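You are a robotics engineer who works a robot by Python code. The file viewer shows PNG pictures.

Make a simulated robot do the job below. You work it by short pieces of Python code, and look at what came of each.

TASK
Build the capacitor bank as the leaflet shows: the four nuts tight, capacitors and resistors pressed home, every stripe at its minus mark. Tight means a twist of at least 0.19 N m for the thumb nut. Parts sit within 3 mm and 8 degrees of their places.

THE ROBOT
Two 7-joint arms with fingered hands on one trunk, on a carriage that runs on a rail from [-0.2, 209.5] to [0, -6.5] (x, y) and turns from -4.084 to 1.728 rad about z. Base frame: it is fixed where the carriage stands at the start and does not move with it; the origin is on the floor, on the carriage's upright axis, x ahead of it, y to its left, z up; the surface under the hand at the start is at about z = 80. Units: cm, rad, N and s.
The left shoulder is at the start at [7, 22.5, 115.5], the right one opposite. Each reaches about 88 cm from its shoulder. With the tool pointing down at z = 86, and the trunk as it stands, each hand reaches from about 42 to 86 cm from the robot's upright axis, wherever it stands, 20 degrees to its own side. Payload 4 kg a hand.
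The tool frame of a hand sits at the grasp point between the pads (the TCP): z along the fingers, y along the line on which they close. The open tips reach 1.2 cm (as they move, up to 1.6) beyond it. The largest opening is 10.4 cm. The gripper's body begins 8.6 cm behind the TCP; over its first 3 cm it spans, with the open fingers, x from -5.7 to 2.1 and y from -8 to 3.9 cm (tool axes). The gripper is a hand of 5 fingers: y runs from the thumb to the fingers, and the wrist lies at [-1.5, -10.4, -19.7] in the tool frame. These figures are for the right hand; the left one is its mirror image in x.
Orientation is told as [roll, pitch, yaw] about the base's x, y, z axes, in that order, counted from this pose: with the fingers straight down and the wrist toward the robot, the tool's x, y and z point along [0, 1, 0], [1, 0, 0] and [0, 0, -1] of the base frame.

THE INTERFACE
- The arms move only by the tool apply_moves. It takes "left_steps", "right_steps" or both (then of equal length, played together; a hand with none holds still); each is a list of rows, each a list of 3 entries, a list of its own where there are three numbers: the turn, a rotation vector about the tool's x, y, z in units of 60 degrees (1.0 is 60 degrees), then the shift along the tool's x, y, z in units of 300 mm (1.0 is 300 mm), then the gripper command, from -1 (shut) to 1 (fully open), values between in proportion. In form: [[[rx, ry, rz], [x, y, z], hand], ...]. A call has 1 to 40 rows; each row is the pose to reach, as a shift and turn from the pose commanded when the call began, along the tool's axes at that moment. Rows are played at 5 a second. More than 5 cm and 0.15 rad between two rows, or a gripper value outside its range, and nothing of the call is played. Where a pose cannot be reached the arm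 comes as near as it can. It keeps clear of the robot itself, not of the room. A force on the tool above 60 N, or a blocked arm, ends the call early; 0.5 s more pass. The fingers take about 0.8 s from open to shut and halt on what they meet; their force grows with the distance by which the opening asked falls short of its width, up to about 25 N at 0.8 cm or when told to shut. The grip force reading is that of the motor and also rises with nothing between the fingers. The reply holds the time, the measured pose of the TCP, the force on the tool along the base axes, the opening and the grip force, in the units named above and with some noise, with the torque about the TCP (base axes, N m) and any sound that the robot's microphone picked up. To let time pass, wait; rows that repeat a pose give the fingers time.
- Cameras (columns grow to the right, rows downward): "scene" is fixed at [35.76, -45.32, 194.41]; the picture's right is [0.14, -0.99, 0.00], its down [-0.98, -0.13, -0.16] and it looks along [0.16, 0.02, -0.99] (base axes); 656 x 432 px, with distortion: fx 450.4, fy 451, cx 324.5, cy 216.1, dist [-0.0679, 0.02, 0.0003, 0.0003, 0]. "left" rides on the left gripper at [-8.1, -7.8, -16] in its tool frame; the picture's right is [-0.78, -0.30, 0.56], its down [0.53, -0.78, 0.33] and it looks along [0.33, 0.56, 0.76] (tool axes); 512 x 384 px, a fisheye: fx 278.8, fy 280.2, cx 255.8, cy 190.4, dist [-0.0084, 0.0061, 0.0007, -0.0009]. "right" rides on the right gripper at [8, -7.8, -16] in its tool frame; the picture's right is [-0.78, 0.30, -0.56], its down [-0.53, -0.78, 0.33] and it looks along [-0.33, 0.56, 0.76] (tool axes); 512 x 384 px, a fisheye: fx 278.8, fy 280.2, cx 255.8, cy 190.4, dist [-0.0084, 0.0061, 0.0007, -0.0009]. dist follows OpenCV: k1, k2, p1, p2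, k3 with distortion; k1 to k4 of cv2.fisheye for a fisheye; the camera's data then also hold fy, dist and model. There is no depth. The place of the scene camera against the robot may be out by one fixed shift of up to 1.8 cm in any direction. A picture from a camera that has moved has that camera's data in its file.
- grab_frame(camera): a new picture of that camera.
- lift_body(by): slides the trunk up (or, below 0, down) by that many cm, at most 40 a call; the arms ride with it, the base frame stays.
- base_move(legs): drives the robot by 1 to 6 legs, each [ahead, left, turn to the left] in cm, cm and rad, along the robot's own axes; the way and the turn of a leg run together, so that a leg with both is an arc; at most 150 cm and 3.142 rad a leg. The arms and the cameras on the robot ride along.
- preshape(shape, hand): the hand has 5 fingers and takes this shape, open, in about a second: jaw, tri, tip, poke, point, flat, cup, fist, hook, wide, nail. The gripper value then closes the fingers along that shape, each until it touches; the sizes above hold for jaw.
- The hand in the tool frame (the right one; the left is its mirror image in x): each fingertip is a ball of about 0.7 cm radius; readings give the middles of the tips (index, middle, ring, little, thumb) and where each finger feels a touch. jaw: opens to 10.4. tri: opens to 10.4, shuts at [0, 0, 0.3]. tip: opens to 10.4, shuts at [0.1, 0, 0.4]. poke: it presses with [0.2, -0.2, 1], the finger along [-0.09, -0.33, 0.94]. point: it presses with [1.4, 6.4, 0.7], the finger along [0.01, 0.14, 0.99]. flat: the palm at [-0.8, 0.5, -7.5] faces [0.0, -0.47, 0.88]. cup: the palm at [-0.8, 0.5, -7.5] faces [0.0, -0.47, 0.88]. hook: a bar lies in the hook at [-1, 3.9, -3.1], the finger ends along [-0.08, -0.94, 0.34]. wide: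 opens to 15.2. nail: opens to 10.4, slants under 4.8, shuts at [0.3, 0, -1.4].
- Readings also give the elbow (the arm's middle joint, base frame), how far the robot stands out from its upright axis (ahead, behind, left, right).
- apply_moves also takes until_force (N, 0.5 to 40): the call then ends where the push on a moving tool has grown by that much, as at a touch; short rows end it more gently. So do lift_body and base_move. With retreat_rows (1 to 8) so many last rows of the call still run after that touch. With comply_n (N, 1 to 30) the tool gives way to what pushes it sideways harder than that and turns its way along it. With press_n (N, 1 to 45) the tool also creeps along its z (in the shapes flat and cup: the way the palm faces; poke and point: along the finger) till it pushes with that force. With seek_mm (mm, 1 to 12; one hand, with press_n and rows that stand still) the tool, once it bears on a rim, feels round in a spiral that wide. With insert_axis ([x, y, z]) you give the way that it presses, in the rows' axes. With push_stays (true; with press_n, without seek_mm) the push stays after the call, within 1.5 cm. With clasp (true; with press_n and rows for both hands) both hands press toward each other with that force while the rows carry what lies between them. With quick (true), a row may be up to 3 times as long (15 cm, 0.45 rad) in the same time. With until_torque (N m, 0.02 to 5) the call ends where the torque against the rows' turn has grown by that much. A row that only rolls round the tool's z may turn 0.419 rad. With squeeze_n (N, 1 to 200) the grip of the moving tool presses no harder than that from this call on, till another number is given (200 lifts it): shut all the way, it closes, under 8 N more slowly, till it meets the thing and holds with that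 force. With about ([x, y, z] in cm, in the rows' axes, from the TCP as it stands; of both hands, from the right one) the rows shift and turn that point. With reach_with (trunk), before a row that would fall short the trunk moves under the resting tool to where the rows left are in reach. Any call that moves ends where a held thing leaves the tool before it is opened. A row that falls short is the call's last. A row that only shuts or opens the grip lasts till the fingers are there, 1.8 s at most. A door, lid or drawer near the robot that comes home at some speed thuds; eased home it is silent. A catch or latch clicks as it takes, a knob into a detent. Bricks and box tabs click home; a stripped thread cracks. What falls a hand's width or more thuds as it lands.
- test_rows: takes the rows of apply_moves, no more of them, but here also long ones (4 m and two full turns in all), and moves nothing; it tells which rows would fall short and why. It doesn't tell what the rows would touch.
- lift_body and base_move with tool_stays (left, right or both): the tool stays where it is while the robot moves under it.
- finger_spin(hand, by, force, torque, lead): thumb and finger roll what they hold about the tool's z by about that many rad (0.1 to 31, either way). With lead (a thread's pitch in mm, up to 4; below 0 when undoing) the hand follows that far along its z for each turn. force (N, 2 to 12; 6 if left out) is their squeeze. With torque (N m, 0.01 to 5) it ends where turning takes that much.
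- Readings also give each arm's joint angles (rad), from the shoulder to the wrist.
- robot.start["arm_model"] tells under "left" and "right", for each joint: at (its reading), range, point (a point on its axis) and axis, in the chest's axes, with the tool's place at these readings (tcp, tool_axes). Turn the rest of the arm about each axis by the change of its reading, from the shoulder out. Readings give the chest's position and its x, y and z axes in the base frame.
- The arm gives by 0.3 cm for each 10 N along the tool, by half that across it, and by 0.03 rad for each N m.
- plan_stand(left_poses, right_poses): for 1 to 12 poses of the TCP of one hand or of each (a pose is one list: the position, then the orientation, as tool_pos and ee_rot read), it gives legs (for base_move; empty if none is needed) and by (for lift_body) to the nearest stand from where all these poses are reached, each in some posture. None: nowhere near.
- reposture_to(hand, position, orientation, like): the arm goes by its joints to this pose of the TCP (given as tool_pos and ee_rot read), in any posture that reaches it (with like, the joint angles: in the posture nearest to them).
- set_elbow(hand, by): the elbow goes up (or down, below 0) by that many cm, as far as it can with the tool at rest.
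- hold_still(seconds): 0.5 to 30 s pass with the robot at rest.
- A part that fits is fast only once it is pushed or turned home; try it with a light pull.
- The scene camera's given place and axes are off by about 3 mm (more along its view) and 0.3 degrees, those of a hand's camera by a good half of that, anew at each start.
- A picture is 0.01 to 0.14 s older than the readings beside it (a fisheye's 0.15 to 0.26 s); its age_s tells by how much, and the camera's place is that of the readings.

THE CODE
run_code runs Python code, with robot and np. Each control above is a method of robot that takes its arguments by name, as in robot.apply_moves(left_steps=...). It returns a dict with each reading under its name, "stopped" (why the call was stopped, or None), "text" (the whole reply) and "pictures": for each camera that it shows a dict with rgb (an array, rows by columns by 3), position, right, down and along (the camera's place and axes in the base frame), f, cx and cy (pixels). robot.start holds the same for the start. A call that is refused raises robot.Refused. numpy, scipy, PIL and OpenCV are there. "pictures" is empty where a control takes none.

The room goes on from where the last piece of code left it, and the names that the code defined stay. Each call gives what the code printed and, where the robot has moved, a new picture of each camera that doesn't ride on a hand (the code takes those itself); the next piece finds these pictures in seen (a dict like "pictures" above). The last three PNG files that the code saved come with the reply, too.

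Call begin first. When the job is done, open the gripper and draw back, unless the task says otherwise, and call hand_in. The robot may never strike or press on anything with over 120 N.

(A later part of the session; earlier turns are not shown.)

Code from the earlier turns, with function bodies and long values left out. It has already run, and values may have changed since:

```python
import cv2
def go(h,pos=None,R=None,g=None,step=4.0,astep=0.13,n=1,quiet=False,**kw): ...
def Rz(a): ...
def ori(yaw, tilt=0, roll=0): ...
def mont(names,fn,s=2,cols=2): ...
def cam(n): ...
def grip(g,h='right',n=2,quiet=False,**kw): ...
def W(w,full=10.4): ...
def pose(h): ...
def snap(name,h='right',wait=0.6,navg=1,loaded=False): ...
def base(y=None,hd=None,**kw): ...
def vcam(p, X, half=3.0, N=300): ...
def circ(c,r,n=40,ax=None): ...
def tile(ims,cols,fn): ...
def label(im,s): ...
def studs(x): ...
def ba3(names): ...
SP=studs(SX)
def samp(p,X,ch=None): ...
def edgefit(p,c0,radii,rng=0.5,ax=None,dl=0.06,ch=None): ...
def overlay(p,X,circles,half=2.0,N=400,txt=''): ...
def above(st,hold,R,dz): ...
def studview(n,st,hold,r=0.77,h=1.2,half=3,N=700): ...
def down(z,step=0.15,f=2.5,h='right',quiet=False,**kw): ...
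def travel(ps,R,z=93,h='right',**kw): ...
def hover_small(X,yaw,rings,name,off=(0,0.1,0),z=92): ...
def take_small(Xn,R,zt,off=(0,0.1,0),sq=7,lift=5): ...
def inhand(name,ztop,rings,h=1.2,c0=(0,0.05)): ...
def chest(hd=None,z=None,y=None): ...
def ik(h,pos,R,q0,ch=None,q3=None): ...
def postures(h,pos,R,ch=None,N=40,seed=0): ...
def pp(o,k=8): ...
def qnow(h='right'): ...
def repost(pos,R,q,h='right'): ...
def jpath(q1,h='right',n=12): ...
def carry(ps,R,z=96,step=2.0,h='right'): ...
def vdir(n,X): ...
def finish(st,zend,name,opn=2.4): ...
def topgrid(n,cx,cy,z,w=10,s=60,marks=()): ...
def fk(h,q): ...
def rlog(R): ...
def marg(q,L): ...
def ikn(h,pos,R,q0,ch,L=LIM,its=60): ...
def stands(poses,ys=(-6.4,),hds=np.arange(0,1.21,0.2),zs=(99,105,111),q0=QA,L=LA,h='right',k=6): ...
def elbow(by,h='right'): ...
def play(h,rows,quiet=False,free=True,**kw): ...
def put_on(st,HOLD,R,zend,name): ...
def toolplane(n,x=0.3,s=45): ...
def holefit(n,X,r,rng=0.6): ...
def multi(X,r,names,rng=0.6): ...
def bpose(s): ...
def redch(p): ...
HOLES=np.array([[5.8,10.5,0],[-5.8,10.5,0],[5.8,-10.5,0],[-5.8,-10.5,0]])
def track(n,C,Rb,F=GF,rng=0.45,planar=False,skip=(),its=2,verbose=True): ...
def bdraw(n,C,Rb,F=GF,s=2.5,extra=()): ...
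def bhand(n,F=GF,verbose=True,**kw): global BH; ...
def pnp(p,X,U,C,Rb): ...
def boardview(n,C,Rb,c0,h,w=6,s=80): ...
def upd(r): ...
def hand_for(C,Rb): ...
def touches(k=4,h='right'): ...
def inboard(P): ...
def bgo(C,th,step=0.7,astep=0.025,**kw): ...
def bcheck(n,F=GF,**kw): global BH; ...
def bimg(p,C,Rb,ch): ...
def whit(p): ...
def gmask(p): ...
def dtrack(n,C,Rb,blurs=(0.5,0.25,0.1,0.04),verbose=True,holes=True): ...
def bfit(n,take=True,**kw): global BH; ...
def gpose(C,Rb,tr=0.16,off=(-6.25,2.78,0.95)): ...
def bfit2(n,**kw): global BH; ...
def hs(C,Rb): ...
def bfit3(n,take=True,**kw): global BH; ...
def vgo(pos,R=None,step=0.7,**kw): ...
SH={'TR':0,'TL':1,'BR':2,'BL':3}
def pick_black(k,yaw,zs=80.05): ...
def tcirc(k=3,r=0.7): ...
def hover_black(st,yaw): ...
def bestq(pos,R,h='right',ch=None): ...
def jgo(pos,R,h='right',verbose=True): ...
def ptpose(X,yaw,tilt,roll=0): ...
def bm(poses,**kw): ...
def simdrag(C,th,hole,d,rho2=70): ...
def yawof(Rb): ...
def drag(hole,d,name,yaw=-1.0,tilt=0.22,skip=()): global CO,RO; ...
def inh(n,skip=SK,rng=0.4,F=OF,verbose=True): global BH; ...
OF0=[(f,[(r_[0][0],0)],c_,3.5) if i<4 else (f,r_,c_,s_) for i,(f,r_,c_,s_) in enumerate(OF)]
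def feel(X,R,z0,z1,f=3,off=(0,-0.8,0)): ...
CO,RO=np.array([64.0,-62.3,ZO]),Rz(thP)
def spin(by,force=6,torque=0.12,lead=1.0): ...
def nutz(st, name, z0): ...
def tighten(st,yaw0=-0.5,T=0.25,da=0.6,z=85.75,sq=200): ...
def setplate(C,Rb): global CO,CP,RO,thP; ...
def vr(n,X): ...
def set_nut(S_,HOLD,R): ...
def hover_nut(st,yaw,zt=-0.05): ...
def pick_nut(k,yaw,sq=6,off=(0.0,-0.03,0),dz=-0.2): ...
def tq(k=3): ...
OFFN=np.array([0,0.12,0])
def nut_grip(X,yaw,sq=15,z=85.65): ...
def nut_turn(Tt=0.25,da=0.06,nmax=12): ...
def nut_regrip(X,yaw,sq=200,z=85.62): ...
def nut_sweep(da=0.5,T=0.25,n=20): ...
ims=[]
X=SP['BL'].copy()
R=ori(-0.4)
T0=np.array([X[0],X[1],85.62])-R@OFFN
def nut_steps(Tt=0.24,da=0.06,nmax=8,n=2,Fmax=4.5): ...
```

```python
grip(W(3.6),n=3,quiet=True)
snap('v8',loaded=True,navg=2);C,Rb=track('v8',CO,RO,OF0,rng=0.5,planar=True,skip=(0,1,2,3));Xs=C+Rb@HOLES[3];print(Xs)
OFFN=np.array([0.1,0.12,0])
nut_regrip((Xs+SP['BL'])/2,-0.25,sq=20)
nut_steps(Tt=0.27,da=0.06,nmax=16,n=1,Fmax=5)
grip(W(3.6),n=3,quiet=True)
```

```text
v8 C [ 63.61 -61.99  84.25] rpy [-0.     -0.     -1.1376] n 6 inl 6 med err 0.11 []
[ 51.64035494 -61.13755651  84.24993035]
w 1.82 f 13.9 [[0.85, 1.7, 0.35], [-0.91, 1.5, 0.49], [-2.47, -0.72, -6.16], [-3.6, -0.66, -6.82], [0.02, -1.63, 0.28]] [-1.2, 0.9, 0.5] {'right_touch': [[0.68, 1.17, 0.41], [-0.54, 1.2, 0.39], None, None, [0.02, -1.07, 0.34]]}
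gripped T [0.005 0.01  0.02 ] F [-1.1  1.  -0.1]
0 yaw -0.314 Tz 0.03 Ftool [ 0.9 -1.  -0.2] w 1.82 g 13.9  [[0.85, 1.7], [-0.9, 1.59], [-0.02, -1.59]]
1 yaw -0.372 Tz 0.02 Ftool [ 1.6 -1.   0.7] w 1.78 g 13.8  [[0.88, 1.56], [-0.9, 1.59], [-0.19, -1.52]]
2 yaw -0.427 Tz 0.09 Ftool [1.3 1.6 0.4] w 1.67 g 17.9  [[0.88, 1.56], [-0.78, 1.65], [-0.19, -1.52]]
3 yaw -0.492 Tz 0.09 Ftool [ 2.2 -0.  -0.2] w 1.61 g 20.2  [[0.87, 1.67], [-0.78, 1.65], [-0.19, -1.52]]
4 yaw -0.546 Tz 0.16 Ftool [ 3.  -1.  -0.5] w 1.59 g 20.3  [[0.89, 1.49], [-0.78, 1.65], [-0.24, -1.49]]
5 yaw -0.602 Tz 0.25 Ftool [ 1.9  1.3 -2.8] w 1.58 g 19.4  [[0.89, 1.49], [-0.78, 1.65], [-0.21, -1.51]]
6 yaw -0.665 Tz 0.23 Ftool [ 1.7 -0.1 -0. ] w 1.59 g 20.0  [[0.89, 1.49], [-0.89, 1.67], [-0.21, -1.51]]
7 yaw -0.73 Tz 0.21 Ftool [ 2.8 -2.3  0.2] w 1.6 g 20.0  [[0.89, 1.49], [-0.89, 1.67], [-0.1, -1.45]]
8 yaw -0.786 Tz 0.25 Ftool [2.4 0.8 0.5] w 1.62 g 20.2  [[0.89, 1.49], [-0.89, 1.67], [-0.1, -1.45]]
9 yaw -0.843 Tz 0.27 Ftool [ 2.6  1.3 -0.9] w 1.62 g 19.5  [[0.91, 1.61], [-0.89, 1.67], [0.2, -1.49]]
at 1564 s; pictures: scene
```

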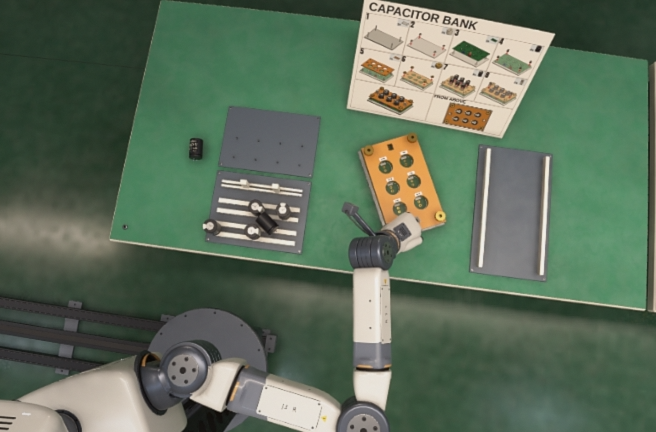

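```python
def nut_steps(Tt=0.27,da=0.06,nmax=16,n=1,Fmax=5):
    Ts=[];Fs=[];why='end'
    for i in range(nmax):
        p,R=pose('right');Rn=Rz(-da)@R;pn=p+R@OFFN-Rn@OFFN
        r=go('right',pn,Rn,n=n,quiet=True);t=np.array(r['right_torque']);f=np.array(r['right_contact_force']);tp=np.array(r['right_fingertips'])
        Ts.append(float(t[2]));Fs.append(round(float((R.T@f)[0]),1))
        if len(Ts)>1 and (Ts[-1]+Ts[-2])/2>=Tt: why='torque';break
        if np.hypot(f[0],f[1])>Fmax: why='side';break
        if r['right_gripper_width']<1.2 or tp[4,0]>0.3: why='thumb';break
    print(why,'Tz',Ts,'\n   Fx',Fs,'g',r['right_finger_force'],'w',r['right_gripper_width']);grip(W(3.6),n=3,quiet=True);return Ts
def nutxy(k,name='v8'):
    snap(name,navg=2,loaded=True);p=cam(name);X,s=edgefit(p,[*SP[k][:2],85.9],[(0.35,0),(1.25,0)],0.5)
    try:
        C,Rb=track(name,CO,RO,OF0,rng=0.5,planar=True,skip=(0,1,2,3));Xs=C+Rb@HOLES[SH[k]]
    except Exception: Xs=X
    print(k,'nut',X.round(2),round(s,1),'by plate',Xs.round(2),'old',SP[k].round(2));return (X+Xs)/2
def goto_nut(k,yaw):
    vgo(pose('right')[0]*[1,1,0]+[0,0,89],step=0.6);vgo(pose('right')[0]*[1,1,0]+[0,0,92],step=1.2)
    R=ori(yaw);jgo([*SP[k][:2],92],R);vgo([*SP[k][:2],88],R,0.7)
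    X=nutxy(k);T0=np.array([X[0],X[1],85.62])-R@OFFN
    vgo(T0+[0,0,1.8],R,0.6);vgo(T0,R,0.25,until_force=2.5);return X
X=goto_nut('TR',-0.35)
for s_ in range(3):
    nut_regrip(X,-0.35,sq=20);Ts=nut_steps()
    if np.sort(Ts)[-3:].mean()>0.25: break
    X=(X+nutxy('TR'))/2
```

```text
jgo None [75.52, -62.62, 92.02] [-0.044  1.857 -0.367  0.867  1.991 -0.815  0.105] [34.62, -50.1, 114.81]
v8 C [ 63.48 -61.89  84.25] rpy [-0.      0.     -1.1417] n 2 inl 2 med err 0.06 []
TR nut [ 75.51 -62.73  85.9 ] 10.0 by plate [ 75.44 -62.8   84.25] old [ 75.46 -62.74  85.22]
w 1.74 f 14.1 [[0.9, 1.59, 0.42], [-0.86, 1.45, 0.36], [-2.52, -0.73, -6.2], [-3.6, -0.67, -6.77], [-0.03, -1.68, 0.21]] [-2.7, -0.6, 0.4] {'right_touch': [[0.66, 1.05, 0.44], [-0.62, 1.07, 0.34], None, None, [-0.05, -1.21, 0.28]]}
gripped T [-0.02   0.02  -0.025] F [-2.1  0.  -0.2]
thumb Tz [0.0, 0.05, 0.03, 0.04, 0.12, 0.24, 0.22, 0.19, 0.21, 0.19, 0.14] 
   Fx [0.5, 1.5, 1.7, -0.4, 0.6, -0.2, 0.1, -0.6, -0.7, -0.4, 1.8] g 20.3 w 1.52
v8 C [ 63.43 -61.96  84.25] rpy [-0.     -0.     -1.1344] n 2 inl 2 med err 0.04 []
TR nut [ 75.55 -62.74  85.9 ] 12.8 by plate [ 75.4  -62.78  84.25] old [ 75.46 -62.74  85.22]
w 1.59 f 18.8 [[0.97, 1.39, 0.39], [-0.78, 1.44, 0.29], [-2.52, -0.62, -6.36], [-3.67, -0.6, -6.9], [0.01, -1.59, 0.25]] [0.8, -0.4, -0.1] {'right_touch': [[0.83, 1.16, 0.4], [-0.54, 0.97, 0.29], None, None, [-0.03, -1.11, 0.24]]}
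gripped T [ 0.035 -0.035  0.005] F [ 1.3  0.3 -0.2]
side Tz [0.03, 0.05, 0.11, 0.19, 0.24, 0.27, 0.22, 0.02] 
   Fx [0.7, 0.7, 2.2, 0.9, 1.3, 1.5, 1.7, 7.5] g 20.0 w 1.24
v8 C [ 63.28 -61.85  84.25] rpy [-0.    -0.    -1.132] n 2 inl 2 med err 0.04 []
TR nut [ 75.39 -62.56  85.9 ] 8.8 by plate [ 75.25 -62.64  84.25] old [ 75.46 -62.74  85.22]
w 1.62 f 16.5 [[0.9, 1.44, 0.4], [-0.97, 1.36, 0.36], [-2.45, -0.75, -6.21], [-3.57, -0.73, -6.87], [-0.05, -1.76, 0.27]] [1.2, -0.4, -0.7] {'right_touch': [[0.75, 1.09, 0.46], [-0.62, 0.97, 0.4], None, None, [0.02, -1.15, 0.27]]}
gripped T [-0.01  -0.025 -0.04 ] F [ 0.6 -0.6 -0.1]
side Tz [-0.04, 0.03, 0.11, 0.18, 0.21] 
   Fx [-0.3, 1.4, 2.9, 2.3, 4.7] g 19.9 w 1.42
v8 C [ 63.16 -61.83  84.25] rpy [-0.     -0.     -1.1312] n 2 inl 2 med err 0.02 []
TR nut [ 75.19 -62.5   85.9 ] 8.6 by plate [ 75.13 -62.61  84.25] old [ 75.46 -62.74  85.22]
at 1619 s; pictures: scene
```

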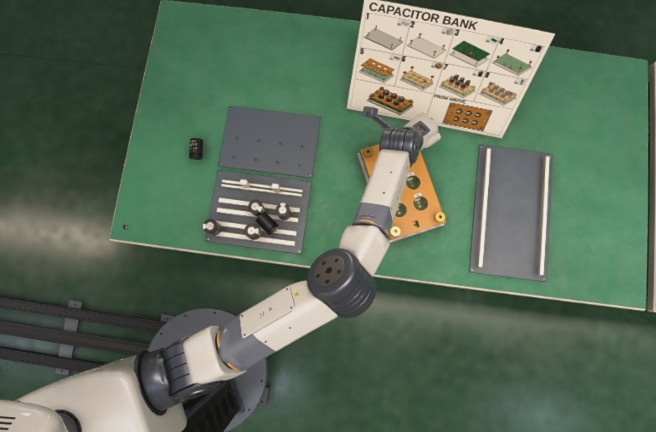

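```python
setplate([63.3,-61.8],Rz(-1.13))
X=goto_nut('TL',-0.25)
for s_ in range(2):
    nut_regrip(X,-0.25,sq=20);Ts=nut_steps(Tt=0.25)
    if np.sort(Ts)[-2:].mean()>0.24: break
    X=(X+2*nutxy('TL'))/3
```

```text
jgo None [70.26, -52.12, 92.05] [ 0.386  2.037 -0.757  1.468  1.742 -0.721  0.501] [29.02, -51.17, 118.62]
v8 C [ 63.1  -61.84  84.25] rpy [-0.     -0.     -1.1282] n 2 inl 2 med err 0.0 []
TL nut [ 70.19 -52.07  85.9 ] 9.4 by plate [ 70.11 -52.1   84.25] old [ 70.32 -52.07  85.22]
w 1.6 f 20.0 [[0.84, 1.49, 0.4], [-1.02, 1.3, 0.25], [-2.49, -0.71, -6.12], [-3.55, -0.77, -6.74], [0.15, -1.42, 0.1]] [-1.2, 0.7, 0.2] {'right_touch': [[0.82, 1.19, 0.38], [-0.87, 1.2, 0.29], None, None, [0.06, -0.91, 0.15]]}
gripped T [-0.005 -0.02   0.02 ] F [-1.1  0.4  0. ]
end Tz [0.03, 0.05, 0.06, 0.05, 0.05, 0.13, 0.08, 0.13, 0.13, 0.16, 0.2, 0.19, 0.19, 0.18, 0.18, 0.23] 
   Fx [1.1, 1.6, 1.3, 0.5, 0.6, 0.9, 1.6, 2.8, 2.0, 3.0, 2.3, 1.6, 3.4, 2.5, 0.5, 0.9] g 20.3 w 1.6
TL nut [ 70.31 -52.13  85.9 ] 12.0 by plate [ 70.31 -52.13  85.9 ] old [ 70.32 -52.07  85.22]
w 1.63 f 14.5 [[0.91, 1.62, 0.41], [-0.99, 1.4, 0.37], [-2.48, -0.6, -6.35], [-3.66, -0.68, -6.97], [-0.08, -1.71, 0.35]] [-0.4, -1.2, 1.3] {'right_touch': [[0.67, 1.19, 0.4], [-0.61, 1.1, 0.39], None, None, [0.0, -1.17, 0.23]]}
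gripped T [-0.035  0.015  0.03 ] F [ 0.1 -0.6  0.2]
torque Tz [0.01, -0.01, 0.02, 0.05, 0.13, 0.21, 0.2, 0.21, 0.24, 0.27] 
   Fx [-0.5, 1.6, 0.3, 1.7, 1.5, 2.4, 2.1, 3.1, 3.3, 2.3] g 20.0 w 1.62
at 1659 s; pictures: scene
```

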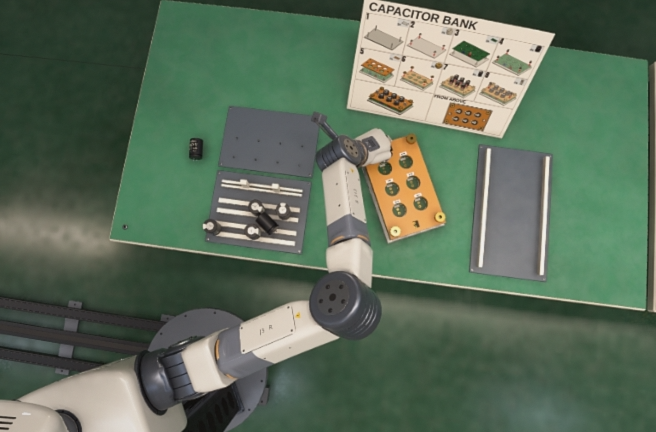

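```python
X=(X+2*nutxy('TL'))/3
nut_regrip(X,-0.6,sq=20)
Ts=[]
for i in range(8):
    p,R=pose('right');Rn=Rz(0.05)@R;pn=p+R@OFFN-Rn@OFFN
    r=go('right',pn,Rn,n=1,quiet=True);Ts.append(r['right_torque'][2])
    if Ts[-1]<-0.12: break
print('reverse',Ts)
Ts=nut_steps(Tt=0.25,nmax=18)
```

```text
TL nut [ 70.3  -52.06  85.9 ] 9.8 by plate [ 70.3  -52.06  85.9 ] old [ 70.32 -52.07  85.22]
w 2.02 f 14.3 [[0.9, 1.65, 0.32], [-0.95, 1.61, 0.43], [-2.5, -0.64, -6.31], [-3.55, -0.74, -6.83], [0.03, -1.45, 0.2]] [1.4, 0.3, -0.2] {'right_touch': [[0.72, 1.18, 0.38], [-0.71, 1.24, 0.38], None, None, [-0.03, -1.02, 0.23]]}
gripped T [ 0.    -0.015  0.   ] F [ 1.4 -0.7 -0. ]
reverse [-0.02, -0.07, -0.12, -0.1, -0.13]
side Tz [-0.08, -0.08, -0.08, -0.01, 0.03, 0.15, 0.13, 0.22, 0.25] 
   Fx [0.4, 1.6, 2.3, 2.0, 2.7, 3.4, 2.9, 2.9, 4.0] g 20.2 w 1.86
at 1676 s; pictures: scene
```

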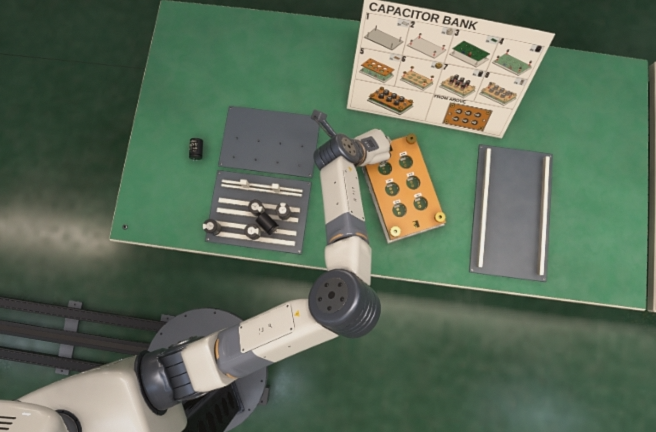

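```python
X=goto_nut('BR',-0.5)
for s_ in range(3):
    nut_regrip(X,-0.5,sq=20);Ts=nut_steps(Tt=0.25)
    if np.sort(Ts)[-2:].mean()>0.24: break
    X=(X+2*nutxy('BR'))/3
```

```text
jgo None [56.32, -71.5, 91.95] [ 1.199  2.182 -1.335  1.333  1.656 -0.918  0.23 ] [16.53, -56.04, 112.15]
v8 C [ 63.14 -61.7   84.25] rpy [-0.     -0.     -1.1318] n 6 inl 6 med err 0.14 []
BR nut [ 56.22 -71.4   85.9 ] 9.5 by plate [ 56.1  -71.41  84.25] old [ 56.28 -71.53  85.22]
w 1.61 f 15.4 [[0.89, 1.62, 0.4], [-0.94, 1.64, 0.43], [-2.45, -0.57, -6.43], [-3.69, -0.62, -7.0], [0.07, -1.53, 0.33]] [0.5, -1.2, -0.7] {'right_touch': [[0.68, 1.25, 0.41], [-0.62, 1.29, 0.45], None, None, [-0.05, -1.0, 0.36]]}
gripped T [-0.015 -0.01   0.005] F [ 1.8 -0.4  0. ]
end Tz [0.03, 0.01, 0.05, 0.04, 0.04, 0.01, 0.02, 0.01, 0.05, 0.03, 0.02, 0.02, 0.03, 0.02, 0.01, 0.02] 
   Fx [1.2, 1.9, 2.3, 1.8, 2.4, 1.5, 1.5, 2.6, 1.6, 2.6, 3.4, 3.0, 2.6, 2.7, 2.7, 2.8] g 20.5 w 1.53
v8 C [ 63.2  -61.82  84.25] rpy [ 0.    -0.    -1.132] n 4 inl 3 med err 0.4 []
BR nut [ 56.33 -71.55  85.9 ] 9.8 by plate [ 56.16 -71.53  84.25] old [ 56.28 -71.53  85.22]
w 1.63 f 13.7 [[0.9, 1.4, 0.35], [-0.92, 1.48, 0.42], [-2.51, -0.67, -6.26], [-3.57, -0.82, -6.73], [-0.01, -1.69, 0.33]] [0.6, 0.6, 0.4] {'right_touch': [[0.52, 1.08, 0.38], [-0.73, 1.05, 0.37], None, None, [0.01, -1.18, 0.31]]}
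gripped T [ 0.015 -0.025 -0.015] F [ 1.2  0.3 -0.1]
side Tz [0.03, 0.02, 0.02, 0.04] 
   Fx [1.3, 2.3, 2.2, 1.8] g 19.7 w 1.46
v8 C [ 63.15 -61.84  84.25] rpy [ 0.     -0.     -1.1307] n 6 inl 6 med err 0.14 []
BR nut [ 56.22 -71.57  85.9 ] 9.3 by plate [ 56.12 -71.56  84.25] old [ 56.28 -71.53  85.22]
w 1.86 f 14.2 [[0.93, 1.66, 0.42], [-1.02, 1.59, 0.32], [-2.53, -0.71, -6.18], [-3.59, -0.71, -6.81], [0.13, -1.65, 0.28]] [2.1, -1.2, 0.0] {'right_touch': [[0.69, 1.22, 0.51], [-0.59, 1.17, 0.36], None, None, [-0.09, -1.01, 0.32]]}
gripped T [ 0.015 -0.01  -0.005] F [ 1.3 -0.8  0. ]
end Tz [0.0, 0.01, 0.03, 0.01, 0.06, 0.08, 0.12, 0.14, 0.11, 0.09, 0.09, 0.12, 0.16, 0.16, 0.16, 0.16] 
   Fx [-0.6, 0.7, 0.8, -1.5, 1.4, 0.8, 2.2, 0.7, -0.3, -0.3, 0.6, 1.1, -1.0, 1.2, 1.8, 2.5] g 20.0 w 1.72
v8 C [ 63.18 -61.88  84.25] rpy [ 0.     -0.     -1.1327] n 4 inl 3 med err 0.42 []
BR nut [ 56.31 -71.53  85.9 ] 9.6 by plate [ 56.13 -71.59  84.25] old [ 56.28 -71.53  85.22]
at 1732 s; pictures: scene
```

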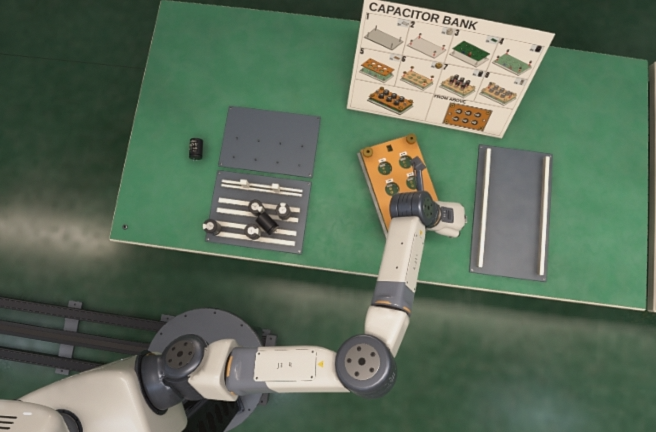

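```python
setplate([63.2,-61.82],Rz(-1.1315))
X=np.array([56.24,-71.54,85.9])
for s_ in range(3):
    nut_regrip(X,-0.5,sq=20);Ts=nut_steps(Tt=0.255)
    if np.sort(Ts)[-2:].mean()>0.25: break
    X=(X+2*nutxy('BR'))/3
```

```text
w 1.56 f 20.0 [[0.95, 1.33, 0.37], [-1.01, 1.47, 0.37], [-2.54, -0.57, -6.31], [-3.52, -0.71, -6.85], [0.0, -1.62, 0.28]] [-0.8, -0.3, -0.4] {'right_touch': [[0.67, 1.02, 0.37], [-0.78, 1.13, 0.36], None, None, [0.09, -1.21, 0.27]]}
gripped T [ 0.01  -0.02   0.055] F [ 0.1 -0.2 -0.3]
side Tz [0.08, 0.08, 0.1, 0.16] 
   Fx [-0.1, 2.9, 4.1, 4.5] g 20.0 w 1.56
v8 C [ 63.1  -61.82  84.25] rpy [-0.     -0.     -1.1332] n 6 inl 6 med err 0.23 []
BR nut [ 56.25 -71.59  85.9 ] 8.2 by plate [ 56.04 -71.52  84.25] old [ 56.16 -71.53  85.22]
w 1.61 f 20.4 [[0.93, 1.68, 0.35], [-0.92, 1.6, 0.43], [-2.4, -0.65, -6.28], [-3.67, -0.68, -6.76], [-0.01, -1.43, 0.32]] [-0.2, 1.3, -0.1] {'right_touch': [[0.81, 1.3, 0.37], [-0.71, 1.22, 0.42], None, None, [0.01, -1.03, 0.3]]}
gripped T [ 0.01 -0.01  0.03] F [-0.4  1.  -0. ]
end Tz [0.1, 0.11, 0.12, 0.17, 0.14, 0.13, 0.16, 0.16, 0.19, 0.2, 0.23, 0.2, 0.19, 0.23, 0.23, 0.26] 
   Fx [2.0, 1.9, 1.1, 0.5, -0.5, -1.8, -1.6, -1.5, -1.0, -1.8, -3.2, -2.3, -2.0, -2.0, -2.6, -2.6] g 19.6 w 1.49
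v8 C [ 63.16 -61.92  84.25] rpy [ 0.      0.     -1.1308] n 4 inl 4 med err 0.31 []
BR nut [ 56.26 -71.61  85.9 ] 9.4 by plate [ 56.13 -71.64  84.25] old [ 56.16 -71.53  85.22]
w 1.65 f 19.9 [[0.84, 1.46, 0.35], [-0.93, 1.4, 0.28], [-2.55, -0.72, -6.32], [-3.56, -0.72, -6.89], [0.0, -1.61, 0.37]] [-1.7, 0.5, 0.4] {'right_touch': [[0.69, 1.09, 0.41], [-0.59, 1.06, 0.3], None, None, [0.05, -1.16, 0.31]]}
gripped T [0.025 0.02  0.03 ] F [-2.1  0.9 -0. ]
torque Tz [0.02, 0.09, 0.12, 0.19, 0.22, 0.27, 0.25] 
   Fx [-0.4, 0.5, 1.6, 2.0, 0.3, 0.2, -0.9] g 19.6 w 1.48
at 1778 s; pictures: scene
```

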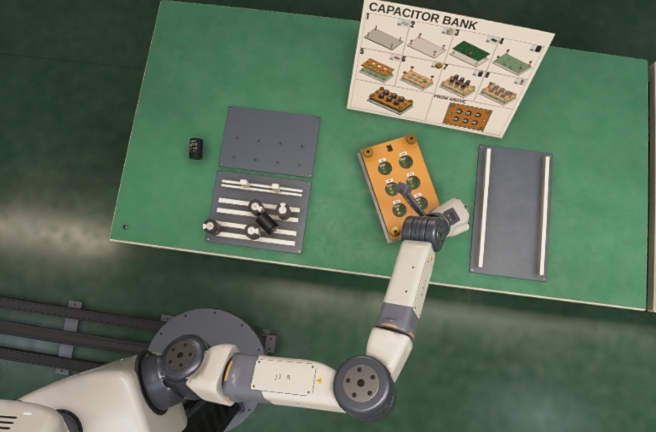

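```python
setplate([63.17,-61.87],Rz(-1.1315))
X=goto_nut('TR',-0.35)
nut_regrip(X,-0.35,sq=20);Ts=nut_steps(Tt=0.255)
```

```text
jgo None [75.19, -62.58, 91.8] [-0.007  1.876 -0.415  0.887  2.014 -0.812  0.106] [34.86, -50.33, 114.55]
v8 C [ 63.15 -61.83  84.25] rpy [ 0.     -0.     -1.1322] n 2 inl 2 med err 0.03 []
TR nut [ 75.21 -62.54  85.9 ] 9.3 by plate [ 75.12 -62.62  84.25] old [ 75.14 -62.65  85.22]
w 1.76 f 19.8 [[0.92, 1.62, 0.42], [-0.91, 1.45, 0.28], [-2.49, -0.6, -6.36], [-3.65, -0.8, -6.92], [0.1, -1.67, 0.19]] [-0.8, 0.8, -0.4] {'right_touch': [[0.81, 1.26, 0.43], [-0.61, 1.11, 0.35], None, None, [0.03, -1.15, 0.22]]}
gripped T [-0.025 -0.045 -0.03 ] F [-0.4  0.1 -0.1]
torque Tz [-0.02, 0.0, 0.08, 0.11, 0.19, 0.17, 0.18, 0.21, 0.17, 0.24, 0.19, 0.21, 0.22, 0.26, 0.28] 
   Fx [-1.2, -0.7, 0.4, 2.1, 2.6, 2.2, 3.0, 0.5, 1.6, 1.3, 1.9, 1.2, 1.0, 2.4, 2.4] g 19.9 w 1.71
at 1804 s; pictures: scene
```

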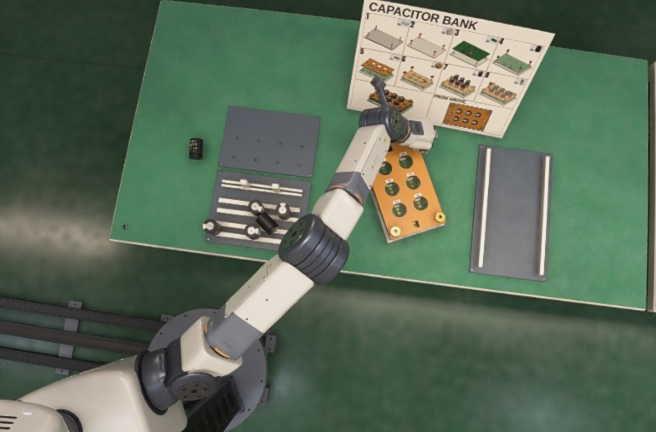

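```python
def nut_steps(Tt=0.275,da=0.06,nmax=14,n=1,Fmax=5.5):
    Ts=[];Fs=[];why='end'
    for i in range(nmax):
        p,R=pose('right');Rn=Rz(-da)@R;pn=p+R@OFFN-Rn@OFFN
        if Fs and abs(Fs[-1])>3: pn=pn+R[:,0]*0.02*np.sign(Fs[-1])
        r=go('right',pn,Rn,n=n,quiet=True);t=np.array(r['right_torque']);f=np.array(r['right_contact_force']);tp=np.array(r['right_fingertips'])
        Ts.append(float(t[2]));Fs.append(round(float((R.T@f)[0]),1))
        if len(Ts)>7 and np.mean(Ts[-3:])>=Tt or len(Ts)>2 and np.mean(Ts[-2:])>=0.32: why='torque';break
        if np.hypot(f[0],f[1])>Fmax: why='side';break
        if r['right_gripper_width']<1.2 or tp[4,0]>0.35: why='thumb';break
    print(why,'Tz',Ts,'\n   Fx',Fs,'g',r['right_finger_force'],'w',r['right_gripper_width']);grip(W(3.6),n=3,quiet=True);return why
def nut_final(k,X,yaw,ns=3):
    for s_ in range(ns):
        nut_regrip(X,yaw,sq=20)
        if nut_steps()=='torque': return True
        X=(X+2*nutxy(k))/3
    return False
X=(X+nutxy('TR'))/2
print(nut_final('TR',X,-0.35,2))
```

```text
v8 C [ 63.18 -61.87  84.25] rpy [-0.      0.     -1.1329] n 4 inl 4 med err 0.07 []
TR nut [ 75.17 -62.65  85.9 ] 11.9 by plate [ 75.15 -62.67  84.25] old [ 75.14 -62.65  85.22]
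w 1.79 f 15.9 [[0.93, 1.75, 0.44], [-0.9, 1.56, 0.31], [-2.46, -0.6, -6.43], [-3.64, -0.72, -6.99], [0.1, -1.51, 0.25]] [-0.9, 0.5, 0.4] {'right_touch': [[0.67, 1.21, 0.4], [-0.53, 1.34, 0.32], None, None, [-0.01, -1.01, 0.24]]}
gripped T [ 0.01  -0.03  -0.045] F [-0.9  0.4  0.1]
end Tz [0.01, 0.01, 0.06, 0.06, 0.18, 0.19, 0.2, 0.3, 0.21, 0.22, 0.22, 0.24, 0.26, 0.25] 
   Fx [0.9, 0.3, 2.5, 2.0, 1.8, 0.6, 1.9, 2.2, 2.5, 0.7, 0.6, 0.9, 2.2, 4.0] g 19.8 w 1.64
v8 C [ 63.19 -61.87  84.25] rpy [-0.     -0.     -1.1325] n 2 inl 2 med err 0.21 []
TR nut [ 75.28 -62.67  85.9 ] 15.0 by plate [ 75.16 -62.67  84.25] old [ 75.14 -62.65  85.22]
w 1.54 f 19.7 [[0.74, 1.47, 0.35], [-0.88, 1.36, 0.39], [-2.5, -0.6, -6.28], [-3.55, -0.74, -6.91], [-0.05, -1.75, 0.31]] [0.8, 0.2, -0.7] {'right_touch': [[0.57, 1.1, 0.38], [-0.62, 1.03, 0.42], None, None, [0.03, -1.25, 0.34]]}
gripped T [-0.01  -0.045 -0.02 ] F [ 0.9  0.3 -0. ]
side Tz [0.04, 0.02, 0.11, 0.14, 0.24, 0.23, 0.28, 0.11] 
   Fx [-0.7, -0.0, 2.3, 1.2, 2.7, 2.2, 2.7, 7.4] g 20.2 w 1.57
v8 C [ 63.13 -61.73  84.25] rpy [ 0.      0.     -1.1275] n 2 inl 2 med err 0.0 []
TR nut [ 75.15 -62.35  85.9 ] 8.2 by plate [ 75.1  -62.47  84.25] old [ 75.14 -62.65  85.22]
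False
at 1840 s; pictures: scene
```

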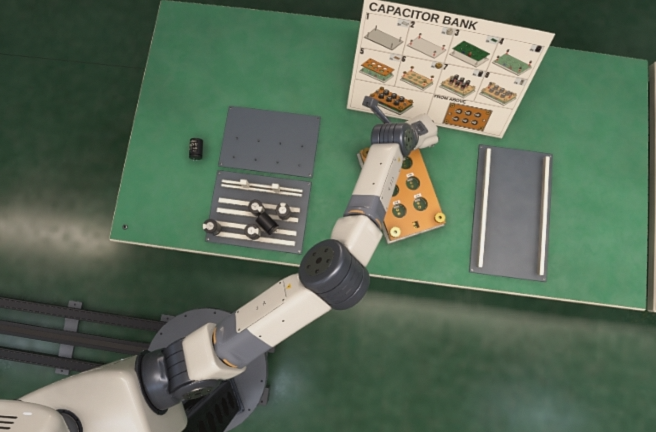

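```python
def nut_steps(Tt=0.275,da=0.06,nmax=14,n=1,Fmax=5.5):
    Ts=[];Fs=[];th=[];why='end';f=np.zeros(3)
    for i in range(nmax):
        p,R=pose('right');Rn=Rz(-da)@R;pn=p+R@OFFN-Rn@OFFN+0.014*np.clip((f+0.5*R[:,0])*[1,1,0],-4,4)
        r=go('right',pn,Rn,n=n,quiet=True);t=np.array(r['right_torque']);f=np.array(r['right_contact_force']);tp=np.array(r['right_fingertips'])
        Ts.append(float(t[2]));Fs.append(round(float((R.T@f)[0]),1));th.append(float(tp[4,0]))
        if len(Ts)>6 and np.mean(Ts[-3:])>=Tt or len(Ts)>2 and np.mean(Ts[-2:])>=0.32: why='torque';break
        if np.hypot(f[0],f[1])>Fmax: why='side';break
        if r['right_gripper_width']<1.2 or abs(tp[4,0])>0.6: why='thumb';break
    print(why,'Tz',Ts,'\n   Fx',Fs,'\n   th',th,'g',r['right_finger_force'],'w',r['right_gripper_width']);grip(W(3.6),n=3,quiet=True);return why
def nut_final(k,X,yaw,ns=3,sq=23):
    for s_ in range(ns):
        nut_regrip(X,yaw,sq=sq)
        if nut_steps()=='torque': return True
        X=(X+2*nutxy(k))/3
    return False
X=nutxy('TR')
print(nut_final('TR',X,-0.35,1))
```

```text
v8 C [ 63.04 -61.72  84.25] rpy [ 0.     0.    -1.129] n 2 inl 2 med err 0.0 []
TR nut [ 75.05 -62.35  85.9 ] 8.3 by plate [ 75.01 -62.48  84.25] old [ 75.14 -62.65  85.22]
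w 1.57 f 20.6 [[0.93, 1.64, 0.41], [-0.97, 1.55, 0.45], [-2.53, -0.62, -6.56], [-3.64, -0.65, -7.02], [-0.07, -1.55, 0.35]] [0.5, -1.3, 0.7] {'right_touch': [[0.65, 1.2, 0.39], [-0.53, 1.33, 0.4], None, None, [0.12, -0.97, 0.35]]}
gripped T [-0.005 -0.01  -0.035] F [ 0.6 -0.2 -0. ]
side Tz [-0.04, -0.02, 0.05, 0.12, 0.1, 0.19, 0.27, 0.12] 
   Fx [0.6, 0.6, 1.5, 1.4, 1.1, 0.3, 1.2, 7.9] 
   th [-0.07, -0.13, -0.13, -0.21, -0.29, -0.39, -0.25, 1.39] g 23.0 w 1.38
v8 C [ 62.81 -61.77  84.25] rpy [-0.     -0.     -1.1276] n 2 inl 2 med err 0.28 []
TR nut [ 74.88 -62.39  85.9 ] 7.8 by plate [ 74.78 -62.51  84.25] old [ 75.14 -62.65  85.22]
False
at 1855 s; pictures: scene
```

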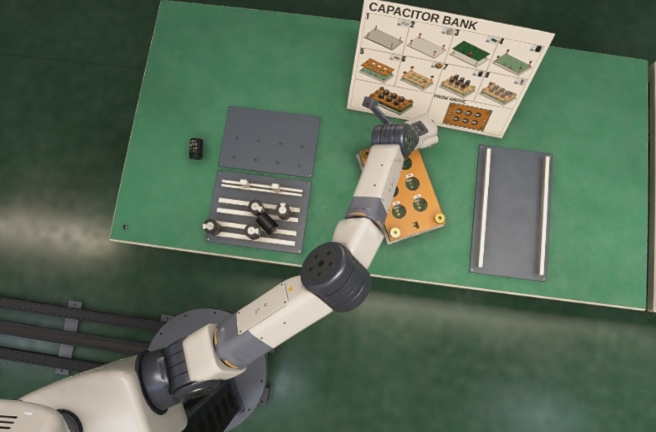

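```python
setplate([62.9,-61.75],Rz(-1.128))
def nut_steps(Tt=0.245,da=0.06,nmax=14,n=1,Fmax=5.5):
    Ts=[];Fs=[];th=[];why='end';f=np.zeros(3)
    for i in range(nmax):
        p,R=pose('right');Rn=Rz(-da)@R;pn=p+R@OFFN-Rn@OFFN+0.008*np.clip((f)*[1,1,0],-4,4)
        r=go('right',pn,Rn,n=n,quiet=True);t=np.array(r['right_torque']);f=np.array(r['right_contact_force']);tp=np.array(r['right_fingertips'])
        Ts.append(float(t[2]));Fs.append(round(float((R.T@f)[0]),1));th.append(float(tp[4,0]))
        if len(Ts)>4 and np.mean(Ts[-3:])>=Tt or len(Ts)>2 and np.mean(Ts[-2:])>=0.27: why='torque';break
        if np.hypot(f[0],f[1])>Fmax: why='side';break
        if r['right_gripper_width']<1.2 or abs(tp[4,0])>0.6: why='thumb';break
    print(why,'Tz',Ts,'\n   Fx',Fs,'\n   th',th,'g',r['right_finger_force'],'w',r['right_gripper_width']);grip(W(3.6),n=3,quiet=True);return why
X=goto_nut('TL',-0.25);print(nut_final('TL',X,-0.25,2,sq=20))
X=goto_nut('BL',-0.25);print(nut_final('BL',X,-0.25,2,sq=20))
```

```text
jgo None [69.87, -51.99, 92.07] [ 0.417  2.046 -0.773  1.487  1.731 -0.731  0.51 ] [28.05, -51.74, 118.48]
v8 C [ 62.81 -61.76  84.25] rpy [ 0.     0.    -1.124] n 2 inl 2 med err 0.0 []
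TL nut [ 69.78 -51.96  85.9 ] 9.5 by plate [ 69.77 -51.99  84.25] old [ 69.9  -52.01  85.22]
w 1.66 f 19.8 [[0.89, 1.51, 0.41], [-0.91, 1.44, 0.39], [-2.45, -0.72, -6.28], [-3.66, -0.79, -6.85], [-0.04, -1.6, 0.21]] [0.2, -1.1, -0.7] {'right_touch': [[0.66, 1.09, 0.39], [-0.73, 0.98, 0.42], None, None, [0.04, -1.21, 0.18]]}
gripped T [-0.01  -0.005  0.04 ] F [ 0.8 -0.7  0. ]
end Tz [0.1, 0.09, 0.14, 0.08, 0.18, 0.16, 0.16, 0.15, 0.18, 0.14, 0.15, 0.14, 0.19, 0.19] 
   Fx [0.6, 0.1, -0.6, -0.3, -1.8, -2.8, -1.6, 1.7, 2.1, 2.7, 3.0, 4.6, 2.8, 3.6] 
   th [-0.14, -0.14, -0.14, -0.2, -0.2, -0.1, 0.1, 0.43, 0.23, 0.05, 0.03, -0.09, -0.09, -0.09] g 20.0 w 1.62
TL nut [ 69.93 -51.95  85.9 ] 15.0 by plate [ 69.93 -51.95  85.9 ] old [ 69.9  -52.01  85.22]
w 1.52 f 19.2 [[0.87, 1.48, 0.4], [-0.77, 1.39, 0.33], [-2.51, -0.62, -6.42], [-3.59, -0.7, -6.84], [0.07, -1.71, 0.31]] [-1.2, -0.3, -0.2] {'right_touch': [[0.63, 1.09, 0.45], [-0.58, 1.08, 0.37], None, None, [-0.02, -1.24, 0.27]]}
gripped T [ 0.005  0.    -0.045] F [-1.2  0.2 -0.1]
side Tz [-0.03, 0.04, 0.04, 0.1, 0.16, 0.18, 0.21, 0.23, 0.06] 
   Fx [-0.3, 0.3, -0.4, 0.6, 1.6, 2.0, -0.5, -0.3, 5.6] 
   th [-0.1, -0.14, -0.14, -0.35, -0.35, -0.35, -0.18, 0.06, 1.45] g 20.0 w 1.26
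v8 C [ 62.79 -61.57  84.25] rpy [ 0.     0.    -1.069] n 1 inl 1 med err 0.0 []
TL nut [ 69.47 -51.61  85.9 ] 8.8 by plate [ 69.2  -51.44  84.25] old [ 69.9  -52.01  85.22]
False
jgo None [51.04, -60.85, 92.01] [ 1.534  2.368 -1.36   1.789  1.51  -1.108  0.204] [9.04, -55.88, 106.24]
v8 C [ 62.54 -61.5   84.25] rpy [-0.     -0.     -1.0998] n 4 inl 4 med err 0.05 []
BL nut [ 50.58 -61.1   85.9 ] 9.9 by plate [ 50.55 -61.09  84.25] old [ 50.93 -61.01  85.22]
w 1.51 f 20.6 [[0.92, 1.5, 0.43], [-0.92, 1.52, 0.39], [-2.53, -0.72, -6.33], [-3.59, -0.74, -6.82], [-0.04, -1.52, 0.27]] [3.6, 0.1, -0.1] {'right_touch': [[0.72, 1.12, 0.36], [-0.59, 1.14, 0.4], None, None, [0.0, -1.12, 0.2]]}
gripped T [ 0.005 -0.04   0.045] F [2.8 0.1 0.5]
thumb Tz [0.06, 0.13, 0.13, 0.15, 0.16, 0.16, 0.17, 0.19, 0.2, 0.21, 0.16, 0.17, 0.21, 0.16] 
   Fx [0.8, 0.8, 3.4, 1.5, 0.5, -0.3, -0.7, -1.1, -3.8, -0.8, 0.0, -0.8, 0.4, 1.0] 
   th [-0.13, -0.21, -0.23, -0.23, -0.23, -0.16, 0.0, 0.0, -0.14, -0.14, -0.14, -0.14, -0.14, 0.67] g 20.3 w 1.55
v8 C [ 62.62 -61.58  84.25] rpy [ 0.     -0.     -1.1008] n 6 inl 6 med err 0.09 []
BL nut [ 50.62 -61.19  85.9 ] 11.8 by plate [ 50.63 -61.16  84.25] old [ 50.93 -61.01  85.22]
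w 1.7 f 20.2 [[0.96, 1.51, 0.45], [-0.85, 1.39, 0.37], [-2.45, -0.52, -6.4], [-3.64, -0.73, -6.98], [0.05, -1.5, 0.22]] [1.7, -1.6, -0.5] {'right_touch': [[0.7, 1.1, 0.41], [-0.64, 1.1, 0.4], None, None, [-0.14, -1.13, 0.18]]}
gripped T [ 0.005 -0.05   0.02 ] F [ 2.2 -0.1  0.5]
side Tz [0.03, 0.05, 0.11, 0.19, 0.25, 0.14, 0.17, 0.24, 0.25, 0.23, 0.24, 0.24, 0.13] 
   Fx [1.0, -0.6, 1.4, 1.3, 0.5, -3.2, -4.1, -2.1, -3.1, -3.3, -3.3, -2.7, -7.2] 
   th [-0.11, -0.19, -0.19, -0.19, -0.19, -0.13, -0.13, -0.18, -0.18, -0.18, -0.18, -0.18, 0.11] g 20.0 w 1.49
v8 C [ 62.62 -61.47  84.25] rpy [-0.      0.     -1.0982] n 6 inl 4 med err 0.42 []
BL nut [ 50.69 -61.09  85.9 ] 9.2 by plate [ 50.63 -61.09  84.25] old [ 50.93 -61.01  85.22]
False
at 1942 s; pictures: scene
```

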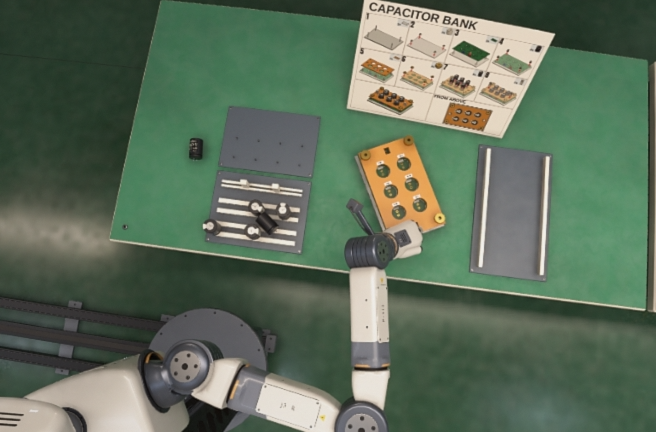

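```python
setplate([62.6,-61.52],Rz(-1.099))
def nutpic(k,name,navg=12):
    snap(name,navg=navg,loaded=True);p=cam(name);X,s=edgefit(p,[*SP[k][:2],85.9],[(0.35,0),(1.25,0)],0.5)
    im=vcam(p,X-[0,0,0.3],1.7,600)[0].astype(float)
    g=im.mean(2);hp=g-cv2.GaussianBlur(g,(0,0),25);e=np.clip(128+hp*7,0,255).astype(np.uint8)
    return [im.astype(np.uint8),np.dstack([e]*3)]
grip(W(5),n=3,quiet=True)
X=SP['BL'];R=ori(-0.6);vgo([X[0],X[1],85.8],R,0.3,until_force=3)
a=nutpic('BL','x1')
vgo([X[0],X[1],85.8],ori(-0.3),0.3,until_force=3)
b=nutpic('BL','x2')
tile(a+b,2,'a.png')
```

```text
at 1948 s; pictures: scene, a.png
```

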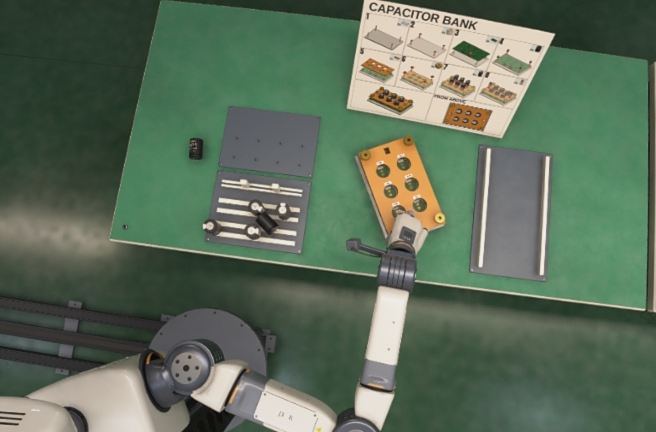

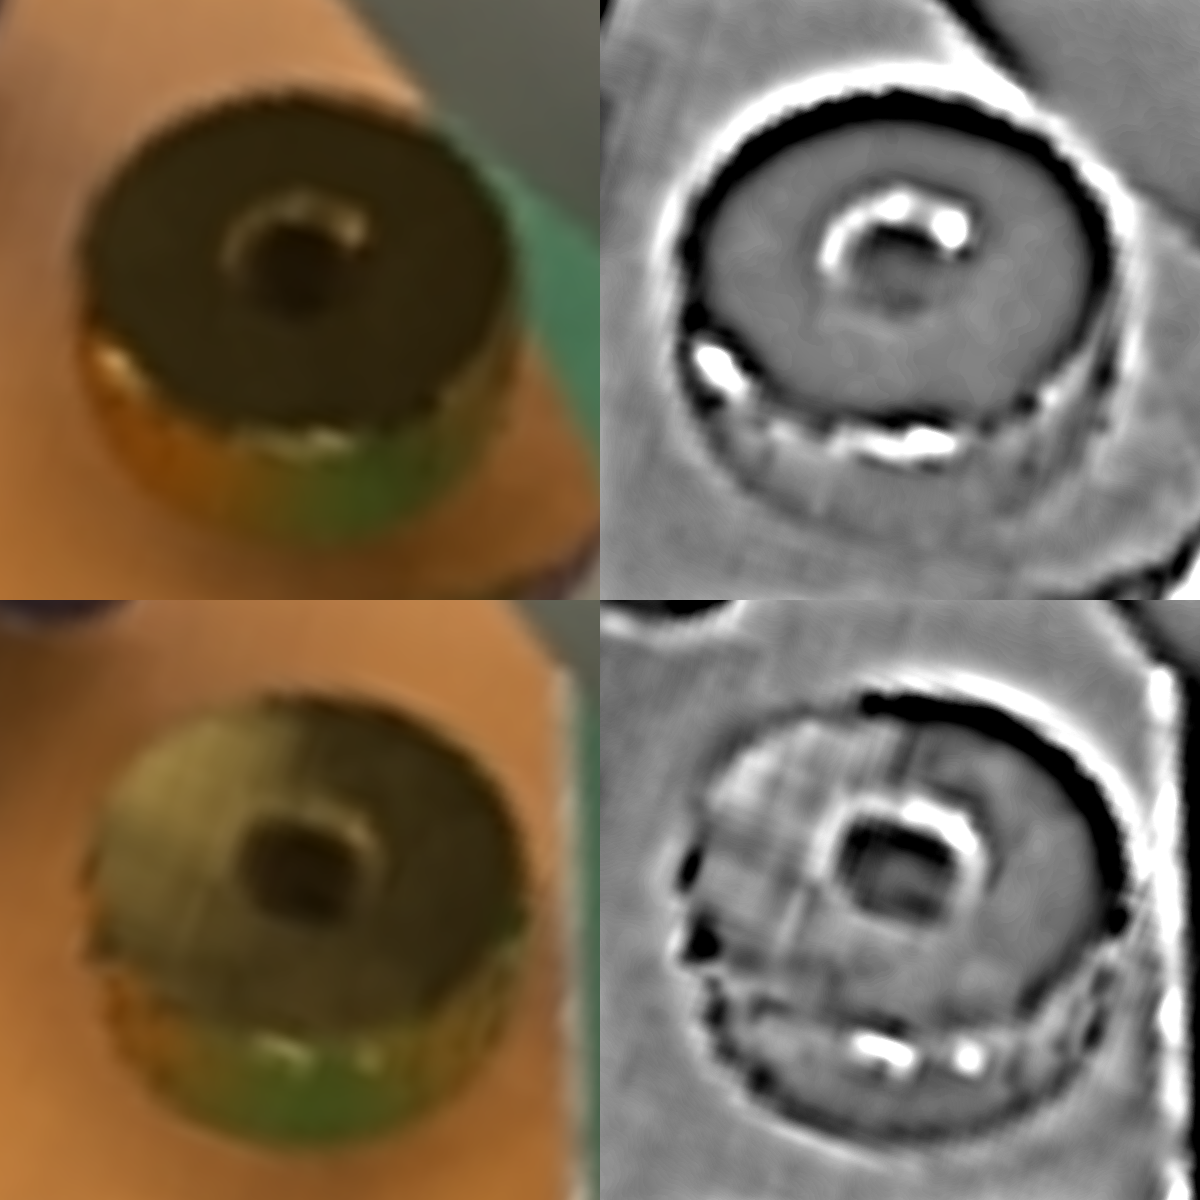

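```python
vgo(pose('right')[0]*[1,1,0]+[0,0,89],step=0.6);vgo(pose('right')[0]*[1,1,0]+[0,0,95],step=1.2)
jgo([60,-45,97],ori(-0.4))
base(y=16,hd=0.5)
for i,(pos,R_) in enumerate((([58,-29,96],ori(-0.3)),([55,-22,95],ori(-0.9)),([66,-12,94],ori(-0.2)))):
    jgo(pos,R_);snap('y%d'%i,navg=3)
mont(['y0','y1','y2'],'a.png',s=1.9,cols=2)
```

```text
jgo None [59.98, -45.0, 97.0] [ 0.895  2.15  -0.808  1.944  1.449 -1.18   0.939] [20.18, -54.25, 114.92]
t=1955.8 | l [22.36, 68.85, 107.91] [0.0, 0.001, 0.792] F[-0.4, -0.5, 0.0] T[0.04, 0.0, 0.03] w10.38 g0.0 | r [59.68, -23.25, 96.91] [0.0, 0.001, -0.409] F[0.1, 0.1, -0.3] T[0.03, -0.01, 0.01] w4.96 g0.0  
[0.18, 15.53, 0.495] [-0.0, 15.82, 103.26]
jgo None [58.07, -28.98, 96.0] [ 1.145  2.187 -1.021  1.862  1.497 -1.141  0.623] [16.35, -33.64, 111.77]
jgo None [55.06, -22.03, 95.02] [ 0.737  2.21  -0.726  2.131  1.367 -1.41   1.592] [19.97, -31.03, 118.39]
jgo None [65.98, -11.99, 93.96] [ 0.295  2.072 -0.368  1.909  1.454 -0.998  1.047] [28.98, -28.37, 118.93]
at 1964 s; pictures: scene, a.png
```

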